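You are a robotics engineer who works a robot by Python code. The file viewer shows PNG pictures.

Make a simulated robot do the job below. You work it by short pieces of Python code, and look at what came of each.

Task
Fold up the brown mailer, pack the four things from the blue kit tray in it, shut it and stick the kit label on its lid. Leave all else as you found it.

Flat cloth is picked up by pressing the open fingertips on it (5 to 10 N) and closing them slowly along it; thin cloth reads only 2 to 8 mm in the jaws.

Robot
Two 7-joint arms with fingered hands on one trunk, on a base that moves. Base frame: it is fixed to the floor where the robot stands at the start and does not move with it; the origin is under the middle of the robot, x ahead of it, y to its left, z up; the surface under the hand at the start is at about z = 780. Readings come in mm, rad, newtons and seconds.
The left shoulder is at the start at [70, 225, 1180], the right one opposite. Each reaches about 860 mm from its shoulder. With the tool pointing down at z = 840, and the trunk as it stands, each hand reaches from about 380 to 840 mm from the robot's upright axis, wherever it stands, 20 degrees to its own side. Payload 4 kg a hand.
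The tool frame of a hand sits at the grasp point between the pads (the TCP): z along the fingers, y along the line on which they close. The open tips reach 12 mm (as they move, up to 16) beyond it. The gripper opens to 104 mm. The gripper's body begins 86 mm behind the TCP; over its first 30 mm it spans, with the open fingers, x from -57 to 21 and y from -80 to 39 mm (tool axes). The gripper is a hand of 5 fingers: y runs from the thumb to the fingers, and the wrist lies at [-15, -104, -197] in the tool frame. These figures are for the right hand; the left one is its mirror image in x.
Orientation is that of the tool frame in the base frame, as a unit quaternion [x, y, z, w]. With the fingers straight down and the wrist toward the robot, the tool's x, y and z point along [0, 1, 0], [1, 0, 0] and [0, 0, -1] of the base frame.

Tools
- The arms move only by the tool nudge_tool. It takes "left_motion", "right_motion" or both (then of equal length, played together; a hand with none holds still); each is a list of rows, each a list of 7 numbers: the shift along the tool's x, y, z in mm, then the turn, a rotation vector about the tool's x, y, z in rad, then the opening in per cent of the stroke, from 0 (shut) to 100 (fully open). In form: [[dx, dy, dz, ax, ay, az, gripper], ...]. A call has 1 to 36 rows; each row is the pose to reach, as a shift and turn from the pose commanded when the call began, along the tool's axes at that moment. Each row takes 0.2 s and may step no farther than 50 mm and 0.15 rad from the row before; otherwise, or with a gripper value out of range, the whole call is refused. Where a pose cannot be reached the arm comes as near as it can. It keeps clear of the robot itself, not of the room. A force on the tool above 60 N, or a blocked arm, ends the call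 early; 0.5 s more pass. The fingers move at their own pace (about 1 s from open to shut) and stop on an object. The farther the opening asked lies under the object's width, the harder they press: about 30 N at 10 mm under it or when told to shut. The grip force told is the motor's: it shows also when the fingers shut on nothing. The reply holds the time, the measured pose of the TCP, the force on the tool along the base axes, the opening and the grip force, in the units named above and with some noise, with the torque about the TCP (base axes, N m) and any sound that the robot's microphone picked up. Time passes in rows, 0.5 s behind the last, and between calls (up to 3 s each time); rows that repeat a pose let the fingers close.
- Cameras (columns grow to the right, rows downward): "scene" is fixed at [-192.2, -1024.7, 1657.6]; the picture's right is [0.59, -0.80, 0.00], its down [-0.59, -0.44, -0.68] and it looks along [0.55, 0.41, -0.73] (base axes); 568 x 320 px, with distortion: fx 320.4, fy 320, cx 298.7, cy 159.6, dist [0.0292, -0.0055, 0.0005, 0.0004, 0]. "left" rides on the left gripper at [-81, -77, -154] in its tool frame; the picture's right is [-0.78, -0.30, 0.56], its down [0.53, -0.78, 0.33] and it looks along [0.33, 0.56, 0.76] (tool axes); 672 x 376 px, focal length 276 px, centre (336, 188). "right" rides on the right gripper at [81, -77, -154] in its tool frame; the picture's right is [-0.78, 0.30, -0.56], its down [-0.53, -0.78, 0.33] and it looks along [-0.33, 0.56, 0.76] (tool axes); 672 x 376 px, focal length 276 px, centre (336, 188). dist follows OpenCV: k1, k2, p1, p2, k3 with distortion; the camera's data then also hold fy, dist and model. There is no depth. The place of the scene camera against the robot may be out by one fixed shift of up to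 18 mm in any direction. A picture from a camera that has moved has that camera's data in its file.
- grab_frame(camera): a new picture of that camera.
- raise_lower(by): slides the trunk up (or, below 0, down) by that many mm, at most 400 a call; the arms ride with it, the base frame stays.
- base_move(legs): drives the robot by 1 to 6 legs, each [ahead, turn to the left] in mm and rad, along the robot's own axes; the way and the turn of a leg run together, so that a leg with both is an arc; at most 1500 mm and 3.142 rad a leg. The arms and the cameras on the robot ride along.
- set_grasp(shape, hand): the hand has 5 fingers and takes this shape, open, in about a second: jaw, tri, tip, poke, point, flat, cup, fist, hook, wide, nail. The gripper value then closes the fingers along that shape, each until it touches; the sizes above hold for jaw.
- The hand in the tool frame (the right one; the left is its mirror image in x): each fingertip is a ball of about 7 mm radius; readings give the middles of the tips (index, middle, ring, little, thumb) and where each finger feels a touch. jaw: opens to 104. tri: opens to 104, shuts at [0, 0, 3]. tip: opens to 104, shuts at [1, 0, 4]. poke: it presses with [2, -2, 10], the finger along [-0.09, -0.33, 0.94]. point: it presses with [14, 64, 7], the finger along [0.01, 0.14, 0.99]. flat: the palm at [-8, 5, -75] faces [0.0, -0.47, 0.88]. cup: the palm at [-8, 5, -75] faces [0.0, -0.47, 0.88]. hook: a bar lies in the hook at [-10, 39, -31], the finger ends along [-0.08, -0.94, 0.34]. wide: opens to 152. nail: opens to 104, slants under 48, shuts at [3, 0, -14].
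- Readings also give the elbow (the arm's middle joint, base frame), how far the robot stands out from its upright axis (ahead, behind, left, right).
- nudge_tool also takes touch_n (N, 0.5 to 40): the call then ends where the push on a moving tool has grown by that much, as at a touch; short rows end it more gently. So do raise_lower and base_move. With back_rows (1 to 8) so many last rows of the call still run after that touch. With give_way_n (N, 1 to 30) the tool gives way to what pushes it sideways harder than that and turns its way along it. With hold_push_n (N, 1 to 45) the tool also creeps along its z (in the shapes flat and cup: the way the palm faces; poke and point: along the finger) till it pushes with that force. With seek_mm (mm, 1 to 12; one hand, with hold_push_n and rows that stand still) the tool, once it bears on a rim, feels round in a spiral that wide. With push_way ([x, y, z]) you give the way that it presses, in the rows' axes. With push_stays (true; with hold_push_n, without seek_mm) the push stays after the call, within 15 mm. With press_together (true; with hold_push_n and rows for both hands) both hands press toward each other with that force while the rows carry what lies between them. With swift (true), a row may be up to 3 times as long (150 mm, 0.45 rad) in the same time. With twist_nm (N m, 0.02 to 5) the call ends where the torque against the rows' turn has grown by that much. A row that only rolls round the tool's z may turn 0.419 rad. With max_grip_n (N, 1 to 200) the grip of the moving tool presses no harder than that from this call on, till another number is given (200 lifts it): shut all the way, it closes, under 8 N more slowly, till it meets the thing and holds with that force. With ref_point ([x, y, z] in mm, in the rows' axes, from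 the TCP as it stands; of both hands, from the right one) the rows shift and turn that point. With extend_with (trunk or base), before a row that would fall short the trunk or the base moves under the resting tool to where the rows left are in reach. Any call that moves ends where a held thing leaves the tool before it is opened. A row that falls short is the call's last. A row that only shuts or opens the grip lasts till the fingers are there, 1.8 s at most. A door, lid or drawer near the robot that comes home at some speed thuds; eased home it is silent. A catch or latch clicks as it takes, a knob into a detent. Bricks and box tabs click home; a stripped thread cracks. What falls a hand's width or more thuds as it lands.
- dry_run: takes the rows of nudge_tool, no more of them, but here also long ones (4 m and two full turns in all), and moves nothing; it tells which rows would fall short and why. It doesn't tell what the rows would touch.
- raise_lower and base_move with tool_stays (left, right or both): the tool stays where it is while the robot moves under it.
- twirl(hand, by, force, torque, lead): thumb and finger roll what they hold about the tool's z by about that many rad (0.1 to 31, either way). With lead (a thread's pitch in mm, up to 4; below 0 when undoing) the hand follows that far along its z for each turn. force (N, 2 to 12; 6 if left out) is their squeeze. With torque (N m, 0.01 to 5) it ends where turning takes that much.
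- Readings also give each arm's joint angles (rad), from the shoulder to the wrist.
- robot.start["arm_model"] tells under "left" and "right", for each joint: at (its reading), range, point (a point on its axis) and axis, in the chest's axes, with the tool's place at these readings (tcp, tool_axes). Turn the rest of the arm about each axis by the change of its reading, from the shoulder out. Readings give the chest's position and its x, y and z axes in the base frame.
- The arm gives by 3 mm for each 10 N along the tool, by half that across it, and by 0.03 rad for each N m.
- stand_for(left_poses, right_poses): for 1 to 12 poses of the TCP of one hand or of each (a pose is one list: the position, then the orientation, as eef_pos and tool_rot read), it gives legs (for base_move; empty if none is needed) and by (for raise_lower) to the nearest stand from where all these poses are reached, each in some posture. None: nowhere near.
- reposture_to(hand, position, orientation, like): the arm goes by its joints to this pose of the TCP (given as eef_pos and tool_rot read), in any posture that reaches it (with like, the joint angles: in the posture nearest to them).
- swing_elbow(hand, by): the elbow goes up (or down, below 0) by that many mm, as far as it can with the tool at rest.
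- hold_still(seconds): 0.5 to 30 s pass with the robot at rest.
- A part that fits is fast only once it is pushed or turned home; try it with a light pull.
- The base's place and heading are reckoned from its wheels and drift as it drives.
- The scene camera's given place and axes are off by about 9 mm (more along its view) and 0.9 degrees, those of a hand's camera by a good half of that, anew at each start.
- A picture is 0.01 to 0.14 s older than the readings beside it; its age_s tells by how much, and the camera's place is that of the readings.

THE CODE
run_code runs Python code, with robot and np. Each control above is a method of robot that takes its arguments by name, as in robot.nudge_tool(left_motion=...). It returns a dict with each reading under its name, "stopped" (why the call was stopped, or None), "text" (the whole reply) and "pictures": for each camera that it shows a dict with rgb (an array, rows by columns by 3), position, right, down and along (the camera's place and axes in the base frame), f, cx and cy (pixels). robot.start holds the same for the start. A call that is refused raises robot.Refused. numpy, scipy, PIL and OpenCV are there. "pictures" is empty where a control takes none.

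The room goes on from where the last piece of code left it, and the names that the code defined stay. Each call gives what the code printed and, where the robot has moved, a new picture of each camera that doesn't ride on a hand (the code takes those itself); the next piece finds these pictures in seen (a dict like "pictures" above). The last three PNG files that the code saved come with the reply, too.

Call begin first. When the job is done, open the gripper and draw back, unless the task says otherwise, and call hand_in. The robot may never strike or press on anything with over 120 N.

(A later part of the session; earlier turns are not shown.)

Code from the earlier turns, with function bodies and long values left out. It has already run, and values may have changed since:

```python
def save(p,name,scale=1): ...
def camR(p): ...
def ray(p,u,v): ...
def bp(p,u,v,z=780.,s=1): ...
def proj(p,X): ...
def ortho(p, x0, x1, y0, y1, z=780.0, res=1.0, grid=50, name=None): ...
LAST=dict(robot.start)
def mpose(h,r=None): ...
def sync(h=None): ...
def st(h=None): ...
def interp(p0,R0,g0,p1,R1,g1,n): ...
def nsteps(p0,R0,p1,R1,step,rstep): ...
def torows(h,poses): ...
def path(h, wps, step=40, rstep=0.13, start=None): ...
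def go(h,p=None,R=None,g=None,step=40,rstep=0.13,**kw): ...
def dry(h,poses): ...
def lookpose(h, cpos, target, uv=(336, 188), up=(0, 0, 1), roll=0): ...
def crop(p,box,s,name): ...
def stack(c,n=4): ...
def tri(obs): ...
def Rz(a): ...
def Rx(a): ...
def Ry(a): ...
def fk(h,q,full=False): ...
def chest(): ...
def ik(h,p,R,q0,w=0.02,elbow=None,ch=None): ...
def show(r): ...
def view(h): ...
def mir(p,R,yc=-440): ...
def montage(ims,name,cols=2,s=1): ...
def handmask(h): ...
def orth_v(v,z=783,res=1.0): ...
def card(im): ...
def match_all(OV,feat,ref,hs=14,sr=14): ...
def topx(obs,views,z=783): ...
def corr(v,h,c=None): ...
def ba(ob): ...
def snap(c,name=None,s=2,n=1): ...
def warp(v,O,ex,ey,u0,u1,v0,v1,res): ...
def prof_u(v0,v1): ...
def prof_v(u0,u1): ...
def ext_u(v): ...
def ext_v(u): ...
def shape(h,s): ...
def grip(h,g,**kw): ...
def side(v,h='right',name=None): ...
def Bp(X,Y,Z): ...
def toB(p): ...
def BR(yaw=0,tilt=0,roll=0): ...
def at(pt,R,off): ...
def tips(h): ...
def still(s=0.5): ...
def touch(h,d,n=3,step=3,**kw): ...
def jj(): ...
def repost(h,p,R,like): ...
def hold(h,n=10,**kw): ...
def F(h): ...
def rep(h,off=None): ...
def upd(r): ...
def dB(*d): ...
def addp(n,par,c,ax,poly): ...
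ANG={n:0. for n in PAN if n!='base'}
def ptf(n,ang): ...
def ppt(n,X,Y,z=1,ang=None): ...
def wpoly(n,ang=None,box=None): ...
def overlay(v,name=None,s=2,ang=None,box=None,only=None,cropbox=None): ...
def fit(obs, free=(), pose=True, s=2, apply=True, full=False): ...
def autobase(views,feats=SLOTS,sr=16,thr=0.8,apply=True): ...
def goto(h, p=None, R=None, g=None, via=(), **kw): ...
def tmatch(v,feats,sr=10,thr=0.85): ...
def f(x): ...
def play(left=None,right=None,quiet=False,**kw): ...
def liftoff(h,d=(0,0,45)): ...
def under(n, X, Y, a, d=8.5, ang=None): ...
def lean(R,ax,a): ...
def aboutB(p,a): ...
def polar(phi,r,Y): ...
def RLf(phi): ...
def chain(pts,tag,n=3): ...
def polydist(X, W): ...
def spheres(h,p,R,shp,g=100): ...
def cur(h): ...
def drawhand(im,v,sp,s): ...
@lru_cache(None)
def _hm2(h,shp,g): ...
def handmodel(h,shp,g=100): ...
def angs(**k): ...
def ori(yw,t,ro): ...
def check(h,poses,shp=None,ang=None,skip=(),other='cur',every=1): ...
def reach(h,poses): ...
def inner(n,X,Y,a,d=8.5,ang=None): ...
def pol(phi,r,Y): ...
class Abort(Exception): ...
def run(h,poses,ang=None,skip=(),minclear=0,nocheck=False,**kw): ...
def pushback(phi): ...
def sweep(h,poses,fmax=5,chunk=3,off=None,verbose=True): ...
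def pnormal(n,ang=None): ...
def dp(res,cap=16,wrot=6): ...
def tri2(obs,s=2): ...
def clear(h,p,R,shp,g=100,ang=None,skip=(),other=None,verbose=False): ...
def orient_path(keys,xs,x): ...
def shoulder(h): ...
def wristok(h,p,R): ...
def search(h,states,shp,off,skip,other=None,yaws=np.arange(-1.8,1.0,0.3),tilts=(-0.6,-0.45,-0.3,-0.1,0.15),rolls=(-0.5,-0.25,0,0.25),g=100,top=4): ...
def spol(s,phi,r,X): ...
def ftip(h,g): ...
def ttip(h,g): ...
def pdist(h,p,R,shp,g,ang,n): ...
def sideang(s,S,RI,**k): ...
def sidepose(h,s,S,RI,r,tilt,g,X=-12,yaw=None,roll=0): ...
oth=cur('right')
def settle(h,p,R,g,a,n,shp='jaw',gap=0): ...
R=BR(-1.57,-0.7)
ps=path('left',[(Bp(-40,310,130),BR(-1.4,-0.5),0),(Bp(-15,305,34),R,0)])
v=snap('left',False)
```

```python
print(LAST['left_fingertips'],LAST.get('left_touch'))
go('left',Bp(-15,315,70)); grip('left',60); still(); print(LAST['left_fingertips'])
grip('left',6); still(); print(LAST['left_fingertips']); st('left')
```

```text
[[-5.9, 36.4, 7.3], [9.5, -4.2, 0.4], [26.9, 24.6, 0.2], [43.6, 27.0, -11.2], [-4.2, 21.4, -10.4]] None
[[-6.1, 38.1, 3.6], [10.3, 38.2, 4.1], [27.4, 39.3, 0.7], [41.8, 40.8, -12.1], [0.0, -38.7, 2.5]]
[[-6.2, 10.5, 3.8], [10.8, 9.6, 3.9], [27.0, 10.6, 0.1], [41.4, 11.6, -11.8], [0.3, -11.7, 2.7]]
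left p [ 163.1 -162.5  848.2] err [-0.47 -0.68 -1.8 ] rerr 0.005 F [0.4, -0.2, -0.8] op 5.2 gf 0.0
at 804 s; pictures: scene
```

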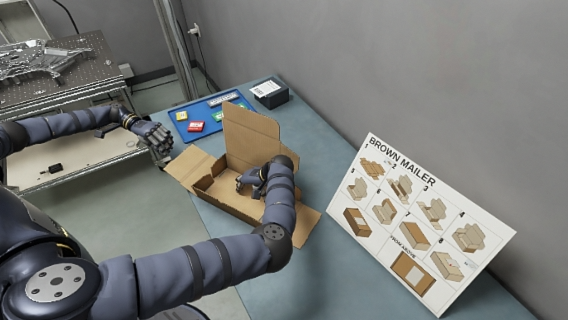

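```python
def thumbpose(h,s,S,RI,r,tilt,g,X=-12,yaw=None,roll=0):
    t='l' if s>0 else 'r'; a=sideang(s,S,RI)
    c=Bp(*ppt('I'+t,X,s*(202.5+r),1-9,a)); R=BR(-s*1.57 if yaw is None else yaw,tilt,roll)
    return at(c,R,ttip(h,g)),R,g,a
for S,RI,r,tilt,g in [(21,0,62,-.75,70),(21,0,62,-.6,70),(21,0,62,-.9,70),(35,0,60,-.75,70),(50,0,58,-.75,70),(70,0,55,-.75,70),(90,0,55,-.75,70),(90,30,55,-.75,60),(90,50,55,-.75,50)]:
    p,R,g,a=thumbpose('left',1,S,RI,r,tilt,g,X=-15)
    print((S,RI,r,tilt,g),toB(p).round(),'thumb',toB(p+R@ttip('left',g)).round(),round(wristok('left',p,R)),clear('left',p,R,'jaw',g,ang=a,other=oth,verbose=True)[:4])
A,T=handmodel('left','jaw',70); print([(str(t),a.round().tolist()) for a,t in zip(A,T) if t in('ttip','thumb')])
```

```text
(21, 0, 62, -0.75, 70) [-15. 228.  77.] thumb [-15. 258.  44.] 91 [('Il', -4, 'ttip'), ('table', 37, 'ttip'), ('Rl', 54, 'ttip'), ('Sl', 61, 'ttip')]
(21, 0, 62, -0.6, 70) [-15. 223.  72.] thumb [-15. 258.  44.] 108 [('Il', -5, 'ttip'), ('table', 37, 'ttip'), ('Rl', 53, 'ttip'), ('Sl', 57, 'tip')]
(21, 0, 62, -0.9, 70) [-15. 233.  81.] thumb [-15. 258.  44.] 73 [('Il', -2, 'ttip'), ('table', 37, 'ttip'), ('Rl', 54, 'ttip'), ('Sl', 61, 'ttip')]
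(35, 0, 60, -0.75, 70) [-15. 212. 108.] thumb [-15. 242.  75.] 110 [('Il', -1, 'ttip'), ('Rl', 52, 'ttip'), ('Sl', 59, 'ttip'), ('table', 68, 'ttip')]
(50, 0, 58, -0.75, 70) [-15. 187. 135.] thumb [-15. 217. 102.] 127 [('Il', 0, 'ttip'), ('Rl', 50, 'ttip'), ('Sl', 57, 'ttip'), ('L', 78, 'little')]
(70, 0, 55, -0.75, 70) [-15. 145. 159.] thumb [-15. 176. 127.] 142 [('Il', 0, 'ttip'), ('Rl', 47, 'ttip'), ('Sl', 54, 'ttip'), ('L', 65, 'little')]
(90, 0, 55, -0.75, 70) [-15.  99. 170.] thumb [-15. 130. 138.] 148 [('Il', 0, 'ttip'), ('Rl', 48, 'ttip'), ('Sl', 55, 'ttip'), ('FEl', 60, 'ttip')]
(90, 30, 55, -0.75, 60) [-15.  71. 163.] thumb [-15.  97. 134.] 144 [('Il', 0, 'ttip'), ('Rl', 48, 'ttip'), ('Sl', 55, 'ttip'), ('FEl', 56, 'ttip')]
(90, 50, 55, -0.75, 50) [-15.  56. 148.] thumb [-15.  79. 123.] 137 [('Il', 1, 'ttip'), ('Rl', 47, 'ttip'), ('FEl', 53, 'ttip'), ('Sl', 53, 'thumb')]
[('ttip', [-0.0, -43.0, 3.0, 8.0]), ('ttip', [-0.0, -45.0, -7.0, 8.0]), ('thumb', [-0.0, -47.0, -18.0, 8.0]), ('thumb', [-1.0, -46.0, -27.0, 8.0]), ('thumb', [-2.0, -46.0, -36.0, 9.0]), ('thumb', [-2.0, -45.0, -45.0, 10.0]), ('thumb', [-3.0, -44.0, -54.0, 10.0]), ('thumb', [-4.0, -40.0, -62.0, 13.0]), ('thumb', [-5.0, -36.0, -70.0, 15.0]), ('thumb', [-6.0, -33.0, -78.0, 18.0]), ('thumb', [-8.0, -30.0, -90.0, 16.0]), ('thumb', [-10.0, -28.0, -103.0, 14.0])]
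at 804 s; pictures: none, as the robot has not moved
```

```python
R=BR(-1.57,-0.8); g=70; off=ttip('left',g)
ps=path('left',[(at(Bp(-15,315,60),R,off),R,g),(at(Bp(-15,300,26),R,off),R,g),(at(Bp(-15,260,28),R,off),R,g)],step=25)
print(check('left',ps)); run('left',ps,minclear=2); rep('left',off)
arc=[]
for S in np.arange(21,81,6.0):
    p,R_,g_,a=thumbpose('left',1,S,0,np.interp(S,[21,80],[62,55]),-0.8,g,X=-15); arc.append((p,R_,g_))
sweep('left',arc,fmax=4,chunk=4,off=off)
vl=snap('left',False); vr=snap('right',False); a=sideang(1,75,0); overlay(vl,'o_l',ang=a); overlay(vr,'o_r',ang=a)
```

```text
(12, 5, ('Il', 12, 'thumb'))
left pt [-13.68 259.74  28.79] F [-0.47  0.35 -0.3 ] touch None
[[0.1, -0.0, -0.7], [-0.3, 0.5, -0.6], [-0.3, 0.3, -0.6]]
left pt [-13.01 166.23 131.78] F [-0.31  0.27 -0.64] touch [None, None, None, None, [0.2, -39.7, 6.4]]
at 814 s; pictures: scene, o_l.png, o_r.png
```

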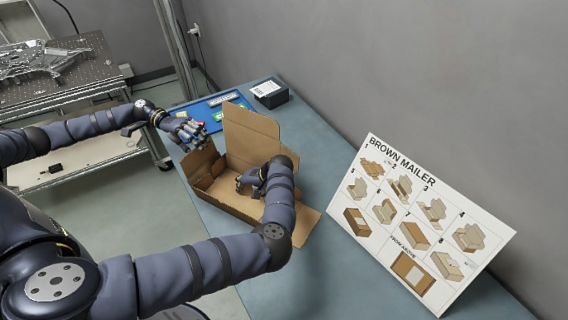

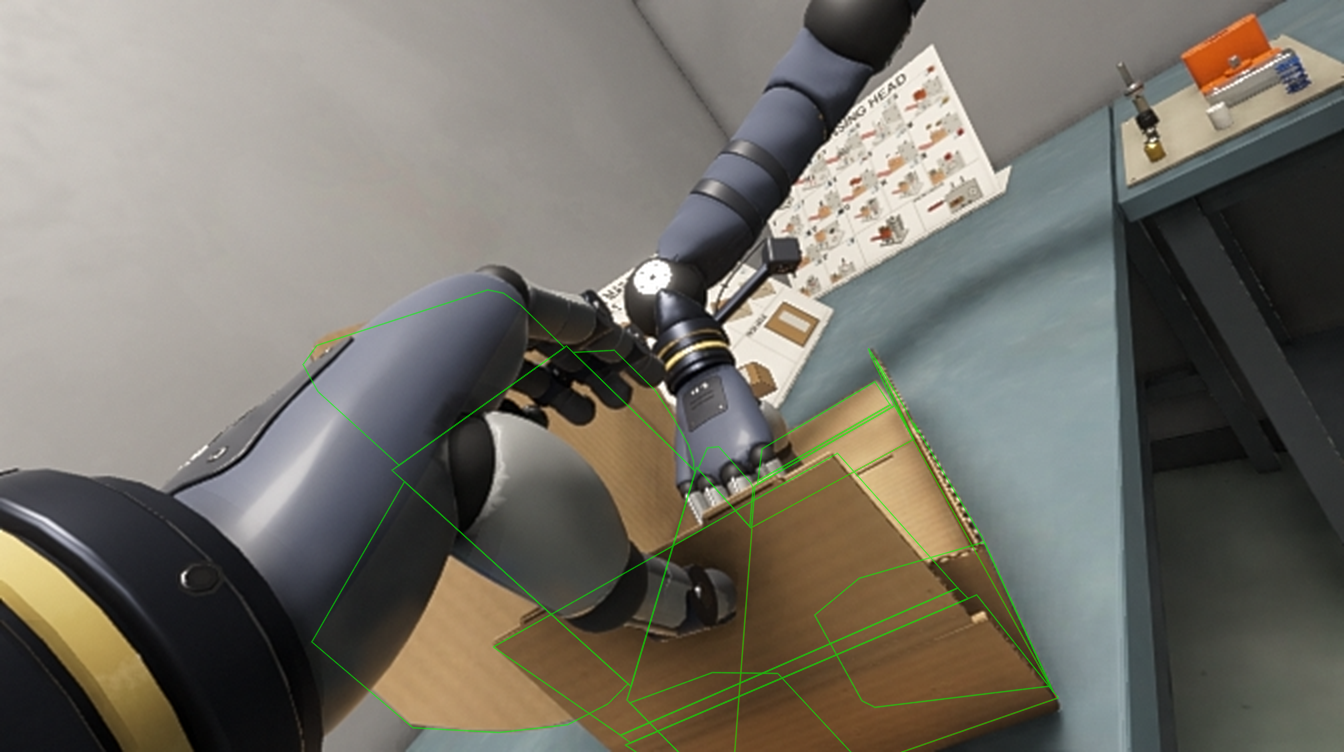

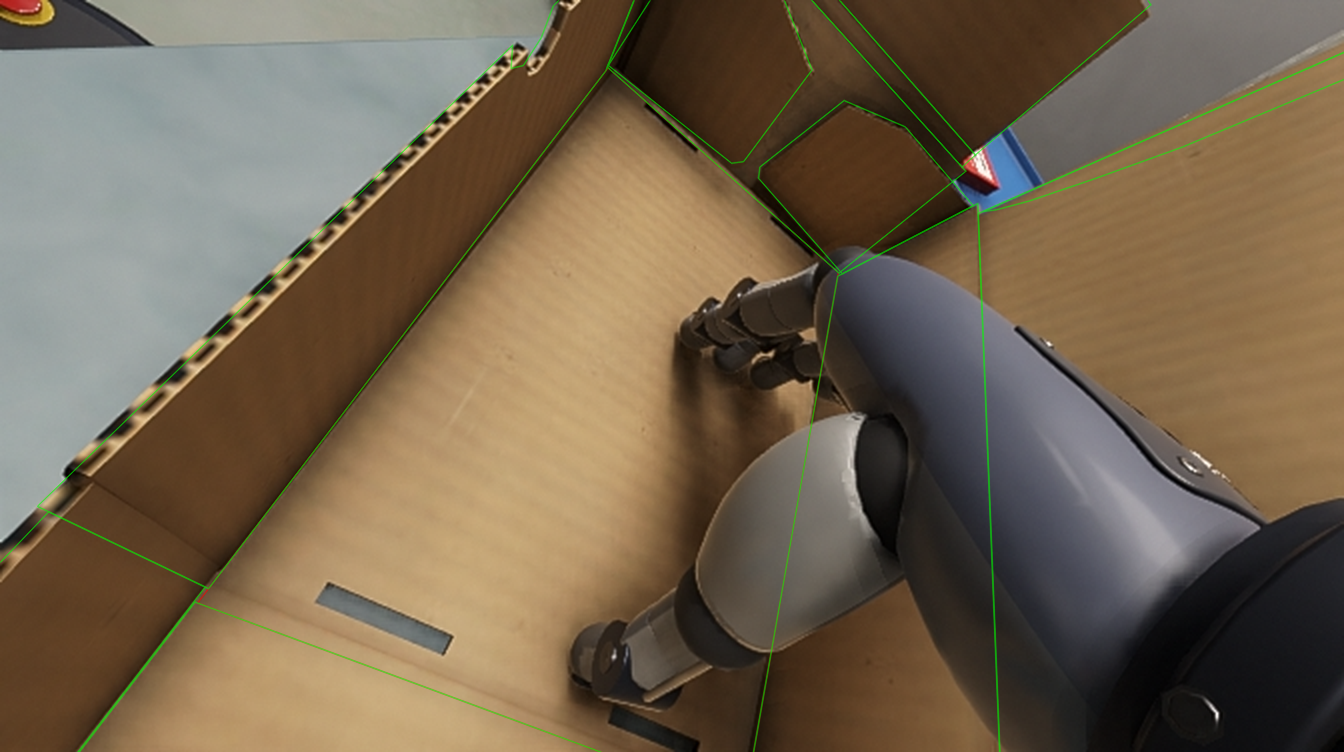

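```python
arc=[]
for S,RI,g in [(80,0,70),(85,0,70),(90,0,70),(90,8,68),(90,16,66),(90,24,63),(90,32,60)]:
    p,R_,g_,a=thumbpose('left',1,S,RI,55,-0.8,g,X=-15); arc.append((p,R_,g_))
sweep('left',arc,fmax=4.5,chunk=2,off=ttip('left',60))
vl=snap('left',False); vr=snap('right',False); a=sideang(1,90,32); overlay(vl,'o_l',ang=a); overlay(vr,'o_r',ang=a); st()
```

```text
[[-0.4, 0.7, 0.0], [0.1, 0.9, -0.2], [-0.1, 1.2, 1.1], [0.1, 1.5, 1.2]]
left pt [-14.29  95.5  135.05] F [0.08 1.52 1.17] touch [None, None, None, None, [-4.5, -50.1, 11.0]]
left p [ 190.3 -405.2  945.1] err [0.58 0.1  1.54] rerr 0.007 F [-0.2, 0.6, 0.9] op 66.5 gf 0.0
right p [ 227.2 -516.6  792.9] err [ 0.7 -0.1  1. ] rerr 0.006 F [1.3, -0.8, 13.0] op 91.1 gf 0.1
at 822 s; pictures: scene, o_l.png, o_r.png
```

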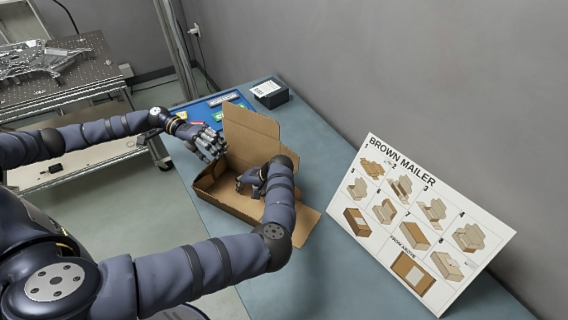

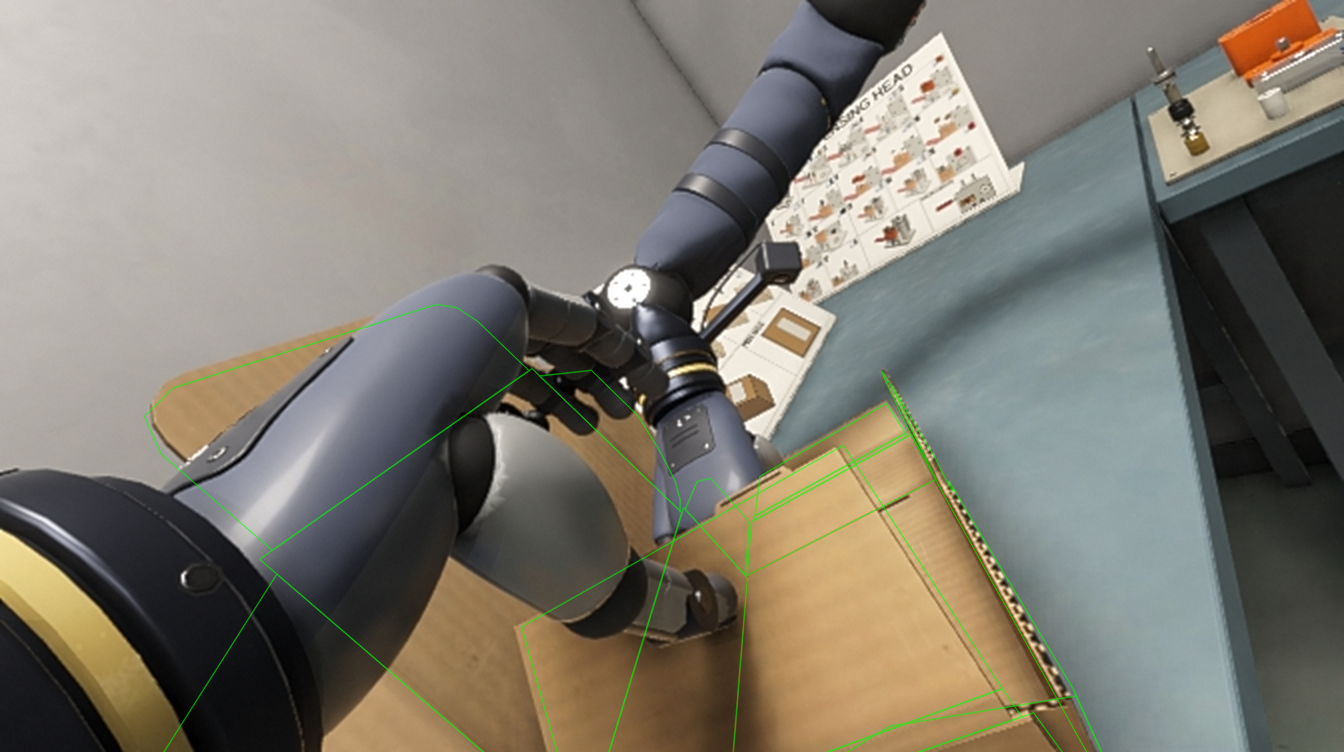

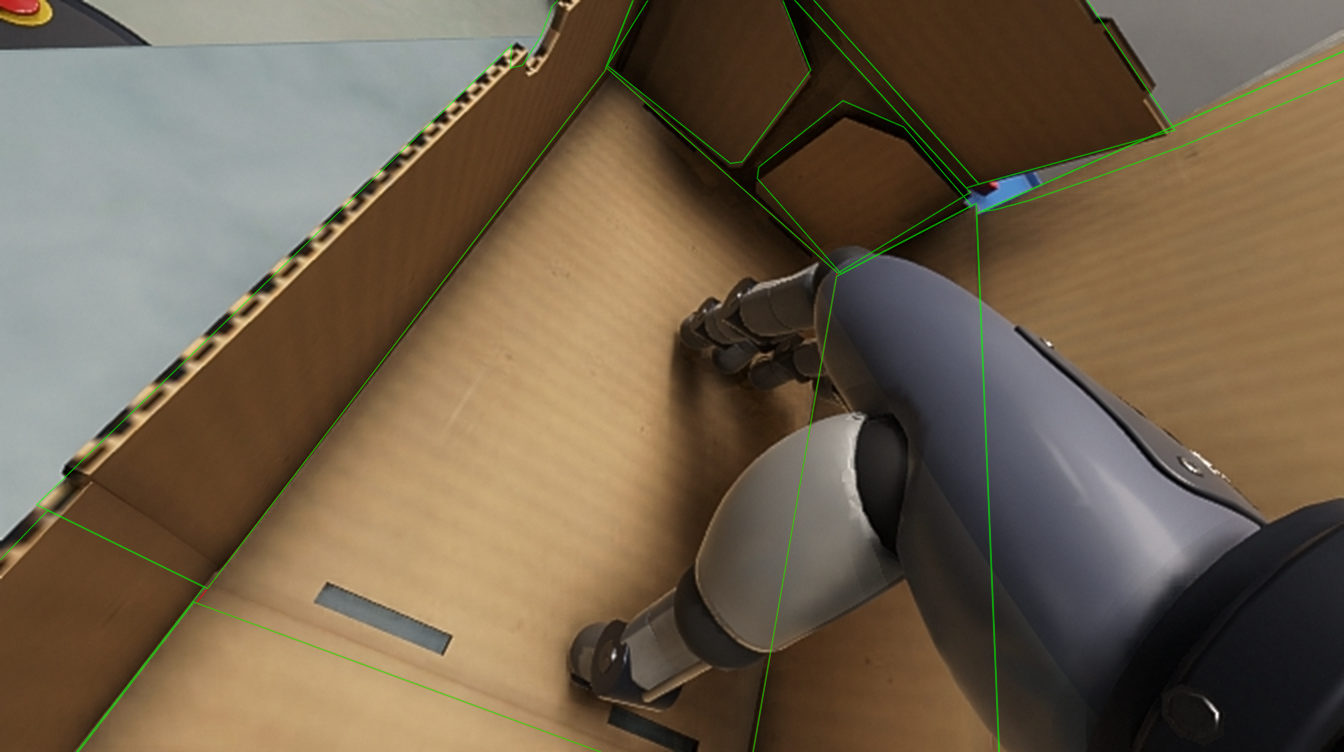

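```python
oth=cur('right'); arc=[]; an=[]
for RI,g in [(40,55),(48,50),(56,44),(64,38),(72,32),(80,26)]:
    p,R_,g_,a=thumbpose('left',1,90,RI,52,-0.8,g,X=-15); arc.append((p,R_,g_)); an.append(a)
    print(RI,clear('left',p,R_,'jaw',g,ang=a,other=oth,verbose=True)[:4], [x for x in clear('left',p,R_,'jaw',g,ang=a,other=oth,verbose=True,skip=[('ttip','*',200),('thumb','*',200)]) if x[0]=='other'])
```

```text
40 [('Il', 0, 'ttip'), ('Rl', 45, 'ttip'), ('FEl', 52, 'ttip'), ('Sl', 52, 'ttip')] []
48 [('Il', 1, 'ttip'), ('Rl', 44, 'ttip'), ('FEl', 50, 'ttip'), ('Sl', 50, 'ttip')] [('other', 62, 'tip/palm')]
56 [('Il', 1, 'ttip'), ('Rl', 41, 'thumb'), ('Sl', 47, 'thumb'), ('FEl', 47, 'ttip')] [('other', 53, 'tip/palm')]
64 [('Il', 1, 'ttip'), ('Rl', 37, 'thumb'), ('FEl', 42, 'thumb'), ('Sl', 43, 'thumb')] [('other', 44, 'tip/fing')]
72 [('Il', 1, 'ttip'), ('Rl', 33, 'thumb'), ('other', 36, 'tip/fing'), ('FEl', 37, 'thumb')] [('other', 36, 'tip/fing')]
80 [('Il', 1, 'ttip'), ('Rl', 27, 'thumb'), ('other', 29, 'tip/fing'), ('FEl', 31, 'thumb')] [('other', 29, 'tip/fing')]
at 822 s; pictures: none, as the robot has not moved
```

```python
sweep('left',arc,fmax=6,chunk=2,off=ttip('left',26))
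vl=snap('left',False); vr=snap('right',False); a=sideang(1,90,80); overlay(vl,'o_l',ang=a); overlay(vr,'o_r',ang=a)
# back off along the same way
back=[]
for S,RI,g in [(90,70,26),(90,55,26),(90,40,26),(85,30,26),(78,25,26),(70,22,26),(62,20,26),(54,18,26),(46,16,26)]:
    p,R_,g_,a=thumbpose('left',1,S,RI,52,-0.8,g,X=-15); back.append((p,R_,g_))
sweep('left',back,fmax=5,chunk=3,off=ttip('left',26))
vl=snap('left',False); a=sideang(1,56,45); overlay(vl,'o_l2',ang=a)
```

```text
[[-0.3, 0.5, 1.8], [0.1, 0.5, 1.6], [-0.0, -0.2, 1.4]]
left pt [-14.75  65.17  97.59] F [-0.02 -0.17  1.45] touch [None, None, None, None, [-3.9, -20.9, 11.9]]
[[-0.3, 0.5, 0.4], [-0.1, -0.2, 0.0], [-0.3, 0.6, -0.2]]
left pt [-13.05 209.54 102.92] F [-0.3   0.63 -0.17] touch None
at 836 s; pictures: scene, o_l.png, o_r.png, o_l2.png
```

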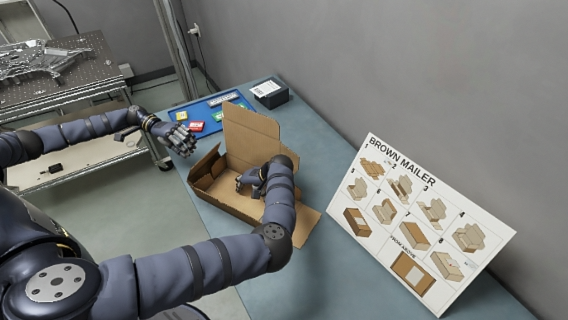

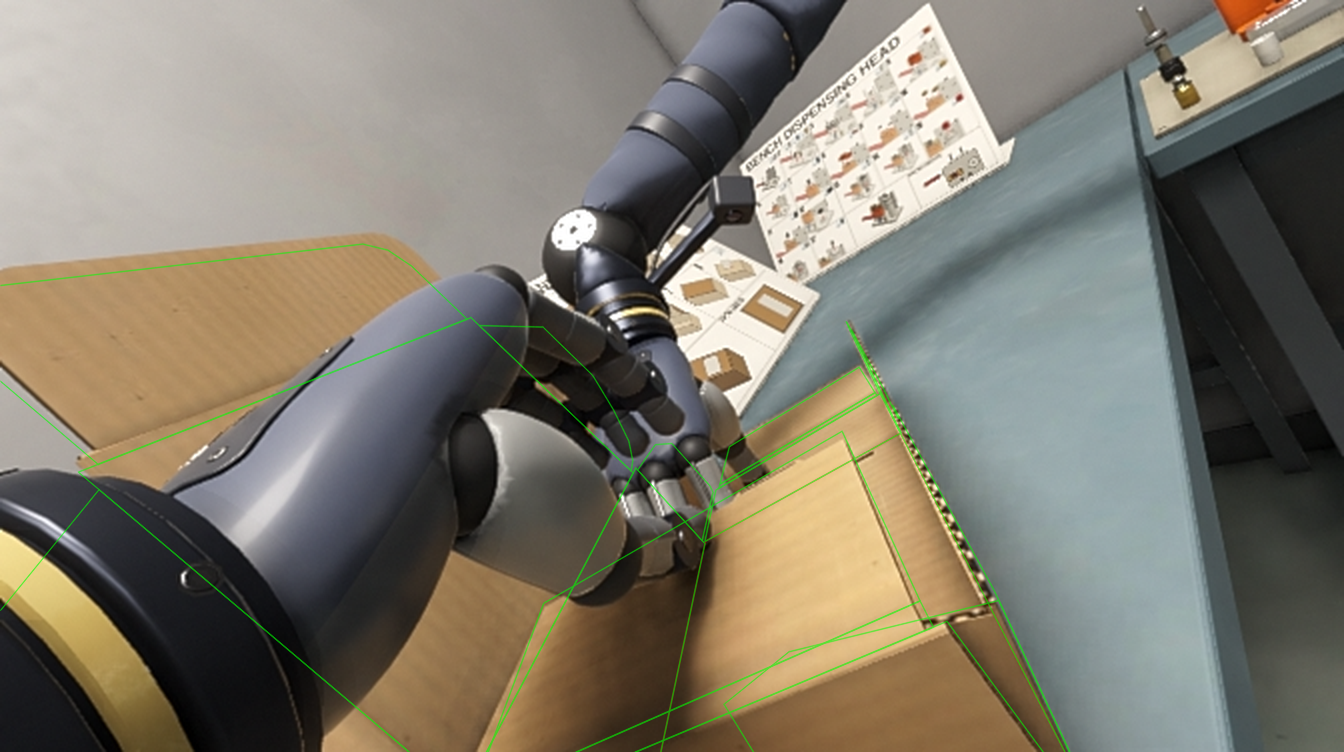

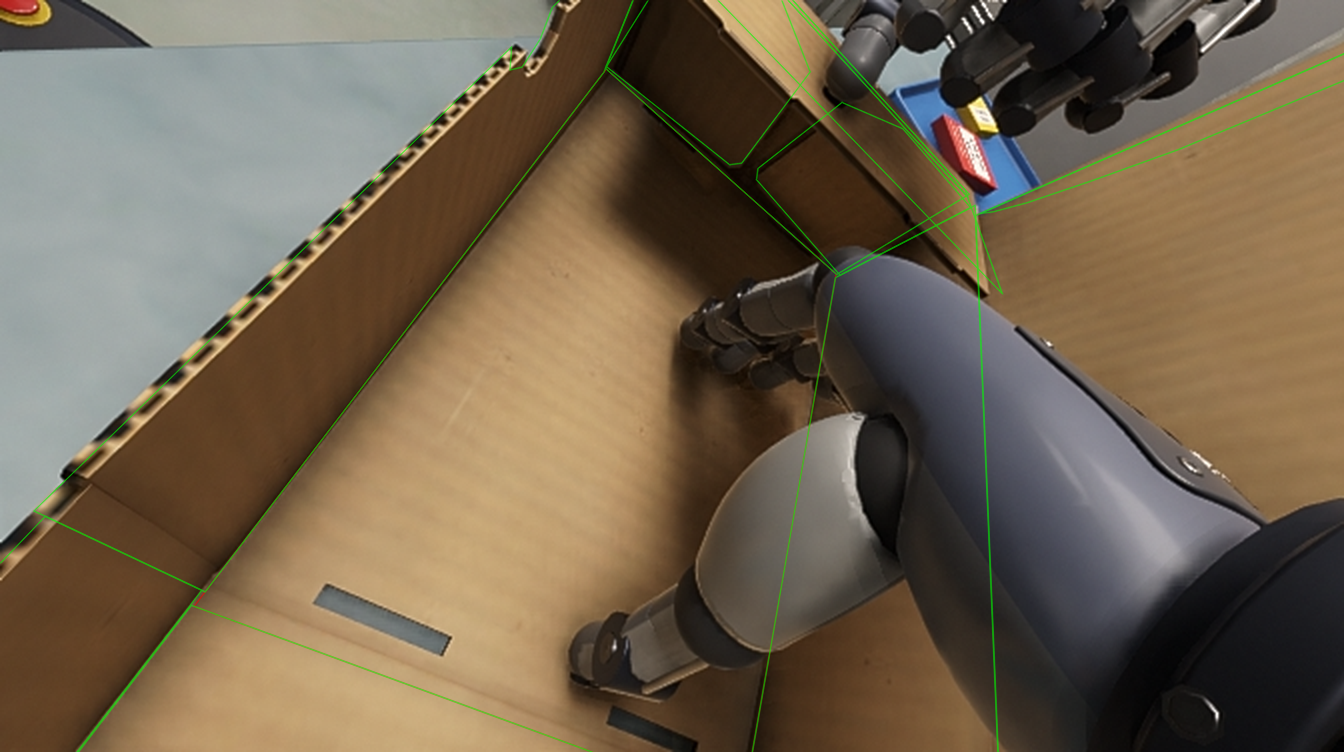

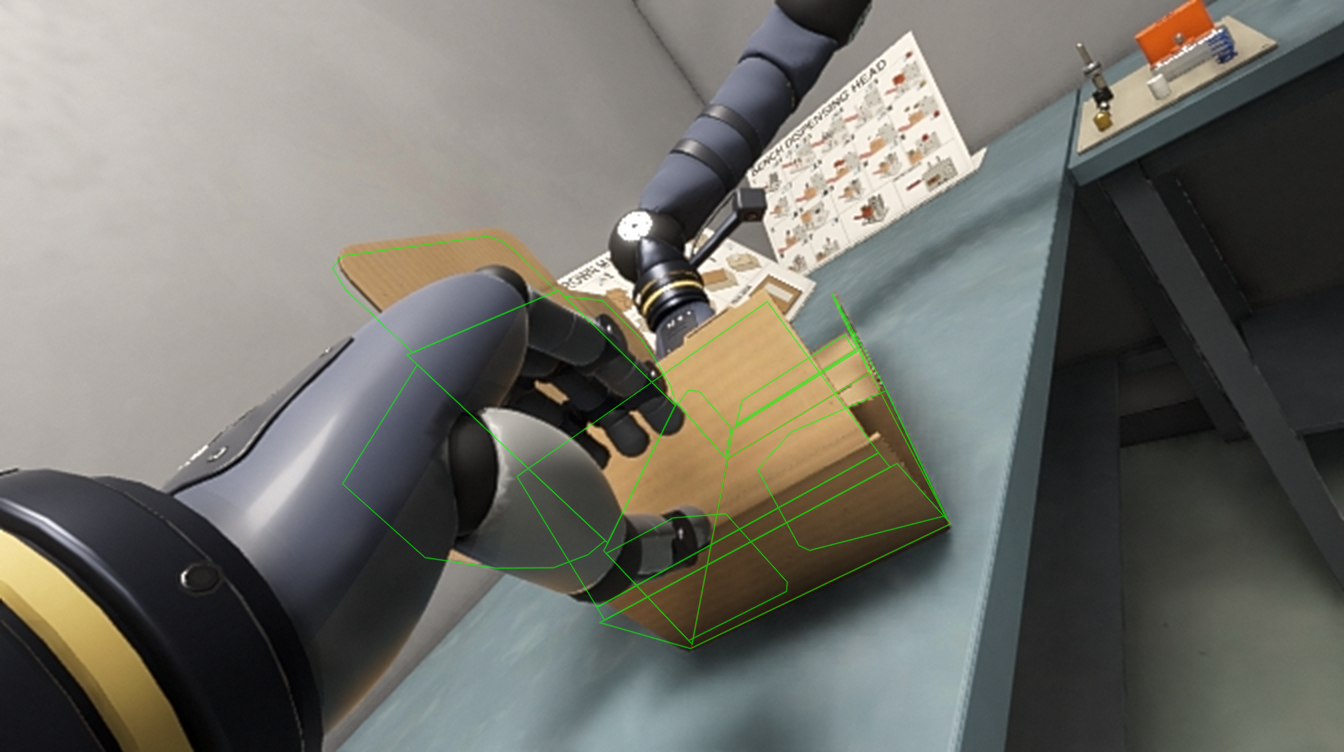

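```python
ANG.update(Sl=60,Rl=40,Il=0)
fit([(vl,'Sl',-78,195.5,878,434),(vl,'Il',-72,275.5,766,291),(vl,'base',-77.5,120.5,949,522),(vl,'base',77.5,120.5,691,647)],free=('Sl','Rl'),pose=False)
overlay(vl,'o_l2')
plan=[(ANG['Sl'],ANG['Rl'],55,-.75,70),(72,42,55,-.75,70),(80,48,55,-.75,70),(88,56,55,-.72,72),(90,70,55,-.68,72),(90,85,55,-.6,72),(90,100,55,-.52,68),(90,115,55,-.43,60),(90,130,55,-.33,50),(90,145,55,-.23,39),(90,158,54,-.14,29),(90,168,53,-.08,20),(90,175,52,-.03,13),(90,180,52,0,8)]
for S,RI,r,tilt,g in plan:
    p,R,g,a=sidepose('left',1,S,RI,r,tilt,g,X=-10)
    print((round(S),round(RI),r,tilt,g),toB(p).round(),'thumb',toB(p+R@ttip('left',g)).round(),clear('left',p,R,'jaw',g,ang=a,other=oth,verbose=True)[:4])
```

```text
d [ 0. -0. -0.  0.  0.  0.] yaw 6.1 {'Sl': np.float64(67.9), 'Rl': np.float64(49.7)} res [ 1.    0.02  1.31 -1.55  0.1   0.89 -0.1   0.38]
(68, 50, 55, -0.75, 70) [-13. 162. 103.] thumb [-13. 193.  71.] [('Il', 0, 'tip'), ('Rl', 35, 'ttip'), ('Sl', 35, 'ttip'), ('FEl', 51, 'tip')]
(72, 42, 55, -0.75, 70) [-13. 161. 106.] thumb [-13. 192.  74.] [('Il', 0, 'tip'), ('Rl', 39, 'ttip'), ('Sl', 39, 'ttip'), ('FEl', 53, 'tip')]
(80, 48, 55, -0.75, 70) [-13. 137. 103.] thumb [-13. 167.  70.] [('Il', 0, 'tip'), ('Rl', 25, 'ttip'), ('Sl', 25, 'ttip'), ('BEl', 40, 'ttip')]
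(88, 56, 55, -0.72, 72) [-13. 114.  93.] thumb [-13. 146.  61.] [('Il', 0, 'tip'), ('Sl', 15, 'ttip'), ('Rl', 18, 'ttip'), ('BEl', 22, 'ttip')]
(90, 70, 55, -0.68, 72) [-13. 102.  81.] thumb [-13. 136.  50.] [('Il', 0, 'tip'), ('Sl', 6, 'ttip'), ('BEl', 14, 'ttip'), ('FEl', 18, 'ttip')]
(90, 85, 55, -0.6, 72) [-13.  98.  69.] thumb [-13. 134.  40.] [('Il', 0, 'tip'), ('Sl', 4, 'ttip'), ('BEl', 13, 'ttip'), ('FEl', 16, 'ttip')]
(90, 100, 55, -0.52, 68) [-13.  97.  58.] thumb [-13. 133.  34.] [('Il', 0, 'tip'), ('Sl', 3, 'ttip'), ('BEl', 12, 'ttip'), ('FEl', 15, 'ttip')]
(90, 115, 55, -0.43, 60) [-13.  96.  49.] thumb [-13. 131.  30.] [('Il', 0, 'tip'), ('Sl', 1, 'ttip'), ('BEl', 11, 'ttip'), ('FEl', 12, 'ttip')]
(90, 130, 55, -0.33, 50) [-13.  98.  41.] thumb [-13. 129.  27.] [('Sl', -1, 'ttip'), ('Il', 0, 'tip'), ('BEl', 10, 'ttip'), ('FEl', 11, 'ttip')]
(90, 145, 55, -0.23, 39) [-13. 102.  34.] thumb [-13. 129.  24.] [('Sl', -1, 'ttip'), ('Il', 0, 'tip'), ('BEl', 10, 'ttip'), ('FEl', 11, 'ttip')]
(90, 158, 54, -0.14, 29) [-13. 107.  30.] thumb [-13. 130.  24.] [('Sl', 0, 'ttip'), ('Il', 0, 'tip'), ('BEl', 10, 'ttip'), ('FEl', 11, 'ttip')]
(90, 168, 53, -0.08, 20) [-13. 111.  29.] thumb [-13. 129.  24.] [('Sl', -1, 'ttip'), ('Il', 0, 'tip'), ('FEl', 7, 'tip'), ('BEl', 10, 'ttip')]
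(90, 175, 52, -0.03, 13) [-13. 114.  29.] thumb [-13. 129.  25.] [('Sl', -1, 'ttip'), ('Il', 0, 'tip'), ('FEl', 1, 'tip'), ('BEl', 10, 'ttip')]
(90, 180, 52, 0, 8) [-13. 116.  28.] thumb [-13. 128.  25.] [('FEl', -4, 'tip'), ('Sl', -2, 'ttip'), ('Il', 0, 'tip'), ('BEl', 10, 'ttip')]
at 836 s; pictures: o_l2.png
```

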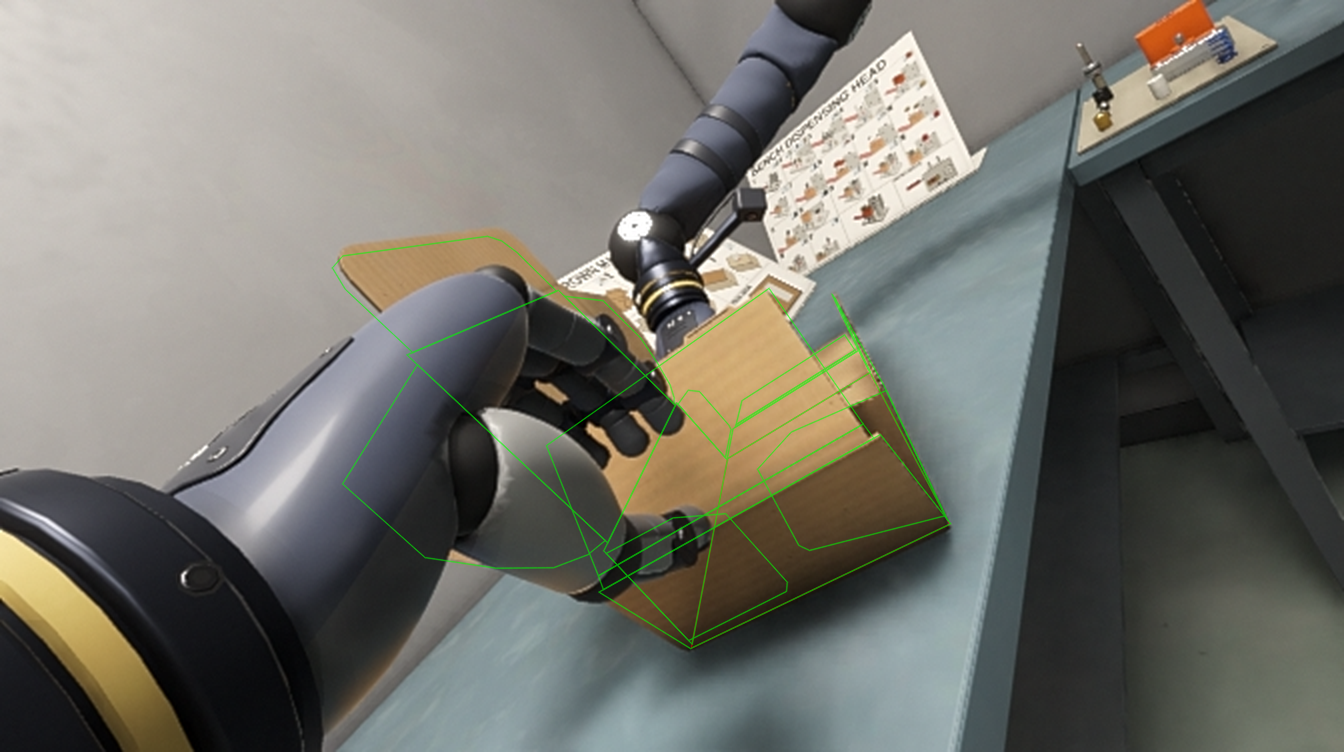

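```python
def twopose(h,s,RI,r,zt,X=-10,Yt=130.5,S=90):
    t='l' if s>0 else 'r'; a=sideang(s,S,RI)
    c=ppt('I'+t,X,s*(202.5+r),1-9,a); d=np.array([s*c[1]-Yt,c[2]-zt])
    L=np.linalg.norm(d); g=max((L-15)/1.04,0); tilt=-np.arctan2(d[1],-d[0])-1/L
    R=BR(-s*1.57,tilt); return at(Bp(*c),R,ftip(h,g)),R,g,a
ps=[]
p,R,g,a=sidepose('left',1,ANG['Sl'],ANG['Rl'],55,-.75,74,X=-10)
pre=path('left',[(p+dB(0,22,10),R,74),(p,R,74)],step=15)
print(check('left',pre[:-1])); run('left',pre,minclear=-2)
for S,RI,tl in [(74,50,-.75),(80,52,-.75),(85,54,-.73),(89,58,-.72),(90,68,-.68),(90,78,-.63),(90,88,-.58)]:
    p,R,g,a=sidepose('left',1,S,RI,55,tl,74,X=-10); ps.append((p,R,g))
sweep('left',ps,fmax=6,chunk=3,off=ftip('left',74)); print(tips('left'))
ROLL=[]
for RI,r,zt in [(100,55,37),(112,55,35),(122,55,33),(132,55,31),(142,55,29),(150,55,28),(158,54,27),(165,53,27),(172,52,27),(180,52,27)]:
    p,R,g,a=twopose('left',1,RI,r,zt); ROLL.append((p,R,g)); print(RI,toB(p).round(),round(g),clear('left',p,R,'jaw',g,ang=a,other=oth,verbose=True)[:3])
vl=snap('left',False); vr=snap('right',False); a=sideang(1,90,88); overlay(vl,'o_l',ang=a); overlay(vr,'o_r',ang=a)
```

```text
(13, 1, ('Il', 13, 'tip'))
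[[0.1, 0.3, 0.2], [0.5, 0.2, 1.2], [-0.5, 0.1, 1.0]]
left pt [-9.53 59.92 87.15] F [-0.45  0.1   0.99] touch [None, [11.1, 45.0, 10.4], None, None, None]
[[-17.63  60.14  87.69]
 [ -1.33  59.88  87.69]
 [ 15.46  61.77  91.53]
 [ 30.42  69.81 101.51]
 [-11.6  138.51  37.43]]
100 [-13.  95.  59.] 65 [('Il', 1, 'tip'), ('Sl', 1, 'ttip'), ('BEl', 12, 'ttip')]
112 [-13.  96.  53.] 60 [('Il', 1, 'tip'), ('Sl', 1, 'ttip'), ('BEl', 11, 'ttip')]
122 [-13.  97.  47.] 55 [('Il', 1, 'tip'), ('Sl', 1, 'ttip'), ('BEl', 11, 'ttip')]
132 [-13.  99.  42.] 49 [('Il', 1, 'tip'), ('Sl', 1, 'ttip'), ('BEl', 11, 'ttip')]
142 [-13. 102.  37.] 42 [('Il', 0, 'tip'), ('Sl', 1, 'ttip'), ('BEl', 11, 'ttip')]
150 [-13. 104.  34.] 36 [('Il', 0, 'tip'), ('Sl', 0, 'ttip'), ('BEl', 11, 'ttip')]
158 [-13. 107.  32.] 29 [('Il', 0, 'tip'), ('Sl', 0, 'ttip'), ('BEl', 11, 'ttip')]
165 [-13. 110.  31.] 23 [('Il', 0, 'tip'), ('Sl', 0, 'ttip'), ('FEl', 9, 'tip')]
172 [-13. 113.  30.] 17 [('Il', 0, 'tip'), ('Sl', 0, 'ttip'), ('FEl', 3, 'tip')]
180 [-13. 117.  29.] 11 [('FEl', -3, 'tip'), ('Il', 1, 'tip'), ('Sl', 1, 'ttip')]
at 845 s; pictures: scene, o_l.png, o_r.png
```

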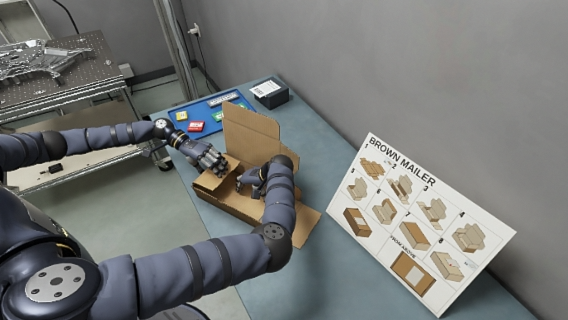

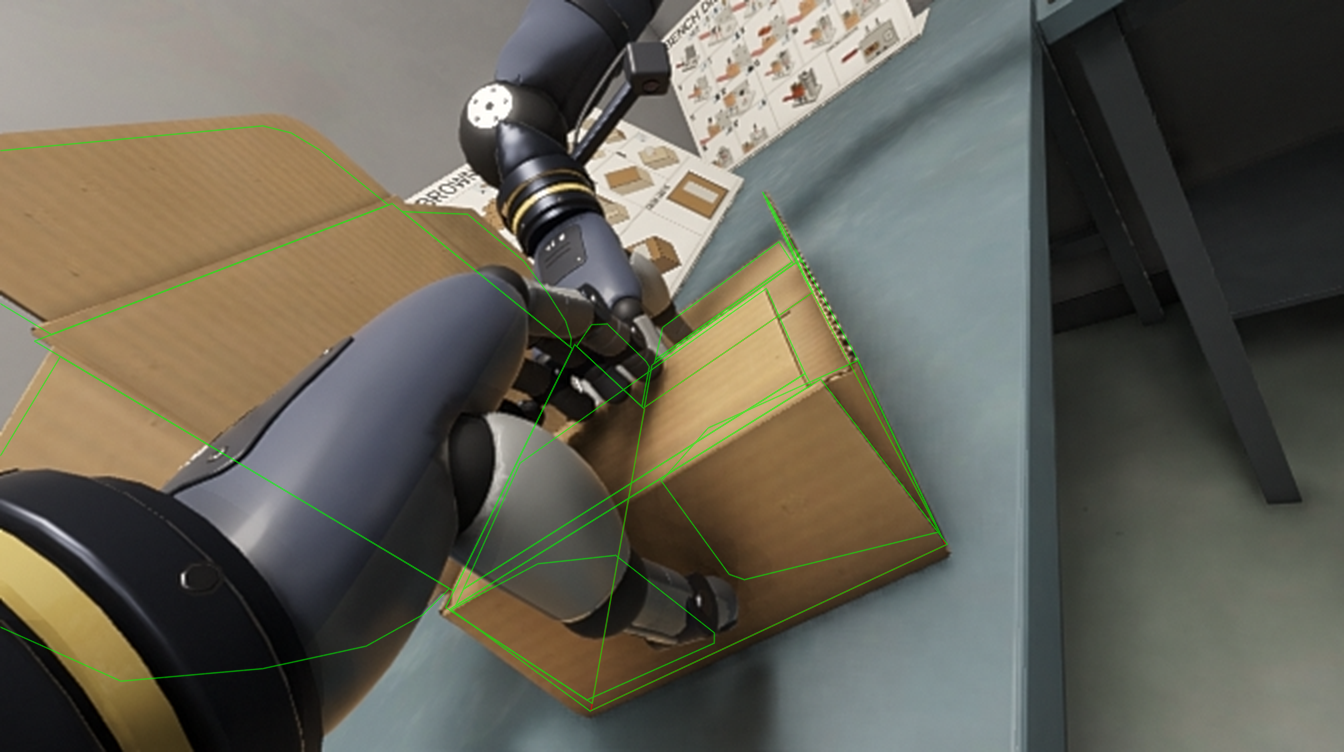

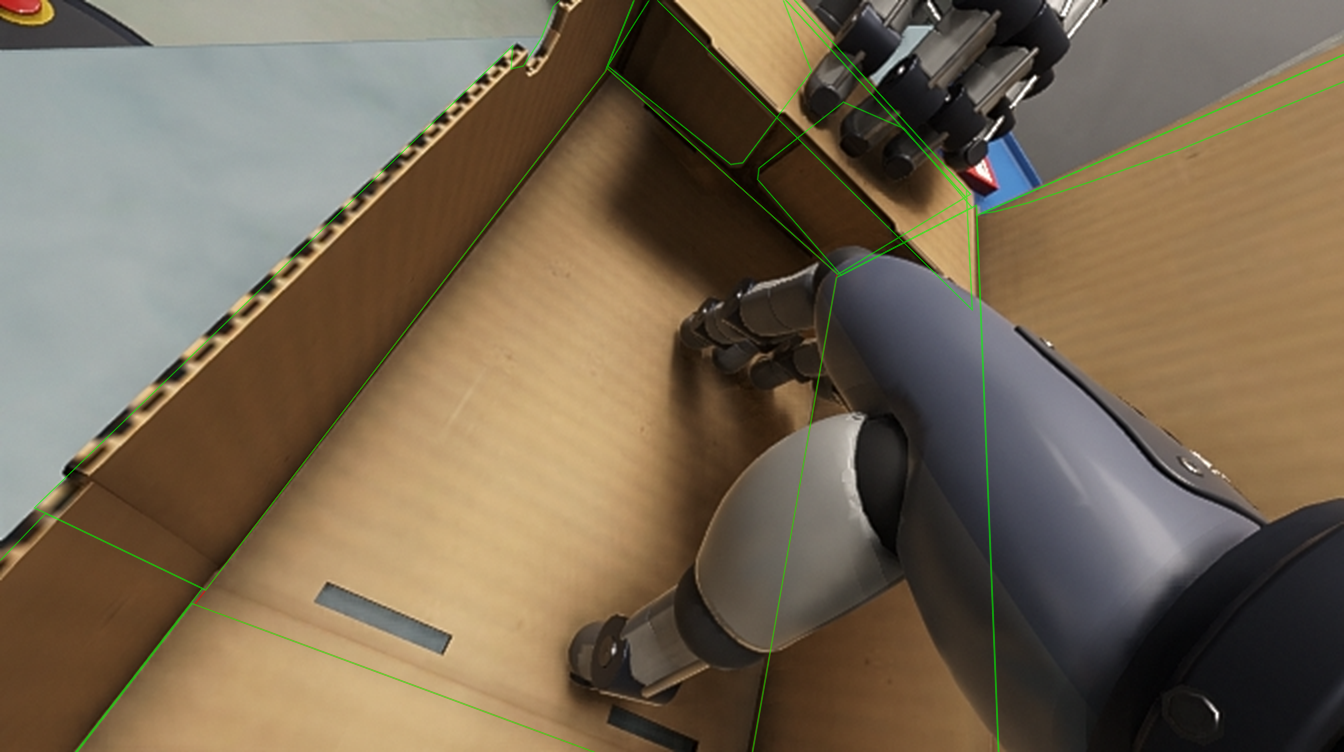

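```python
sweep('left',ROLL[:6],fmax=7,chunk=2,off=ftip('left',36)); print(tips('left')); st()
vl=snap('left',False); vr=snap('right',False); a=sideang(1,90,150); overlay(vl,'o_l',ang=a); overlay(vr,'o_r',ang=a)
```

```text
[[0.5, 1.6, 4.4], [0.2, 1.0, 1.0], [-0.0, 7.3, 3.5]]
left pt [-9.83 82.17 33.26] F [-0.03  7.28  3.48] touch [[-5.6, 16.9, 5.2], None, None, None, [0.0, -17.9, 3.6]]
Traceback (most recent call last):
  File "code121", line 1, in <module>
    sweep('left',ROLL[:6],fmax=7,chunk=2,off=ftip('left',36)); print(tips('left')); st()
    ~~~~~^^^^^^^^^^^^^^^^^^^^^^^^^^^^^^^^^^^^^^^^^^^^^^^^^^^^
  File "code77", line 11, in sweep
    print(log); rep(h,off); raise Abort(f'at {i+len(seg)} of {len(poses)} F={f}')
                            ^^^^^^^^^^^^^^^^^^^^^^^^^^^^^^^^^^^^^^^^^^^^^^^^^^^^^
Abort: at 6 of 6 F=[-0.03  7.28  3.48]
at 852 s; pictures: scene
```

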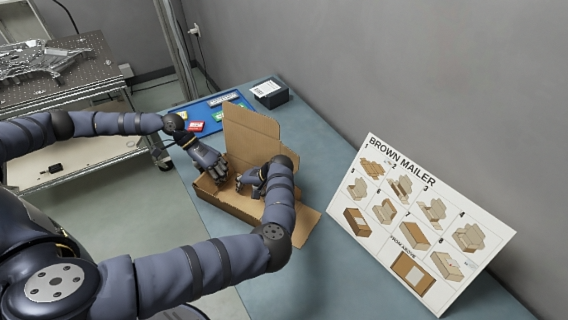

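```python
print(tips('left')); st()
vl=snap('left',False); vr=snap('right',False); a=sideang(1,90,150); overlay(vl,'o_l',ang=a); overlay(vr,'o_r',ang=a)
```

```text
[[-17.75  85.7   33.36]
 [ -2.14  82.51  34.15]
 [ 14.97  78.93  37.6 ]
 [ 30.23  84.48  49.1 ]
 [-12.19 130.72  29.99]]
left p [ 188.2 -367.2  814.4] err [-0.32  3.9   0.43] rerr 0.004 F [-1.4, 6.0, 4.6] op 37.1 gf 3.6
right p [ 227.3 -516.3  792.9] err [0.8 0.2 1. ] rerr 0.006 F [0.7, -1.1, 14.6] op 91.3 gf 0.0
at 854 s; pictures: o_l.png, o_r.png
```

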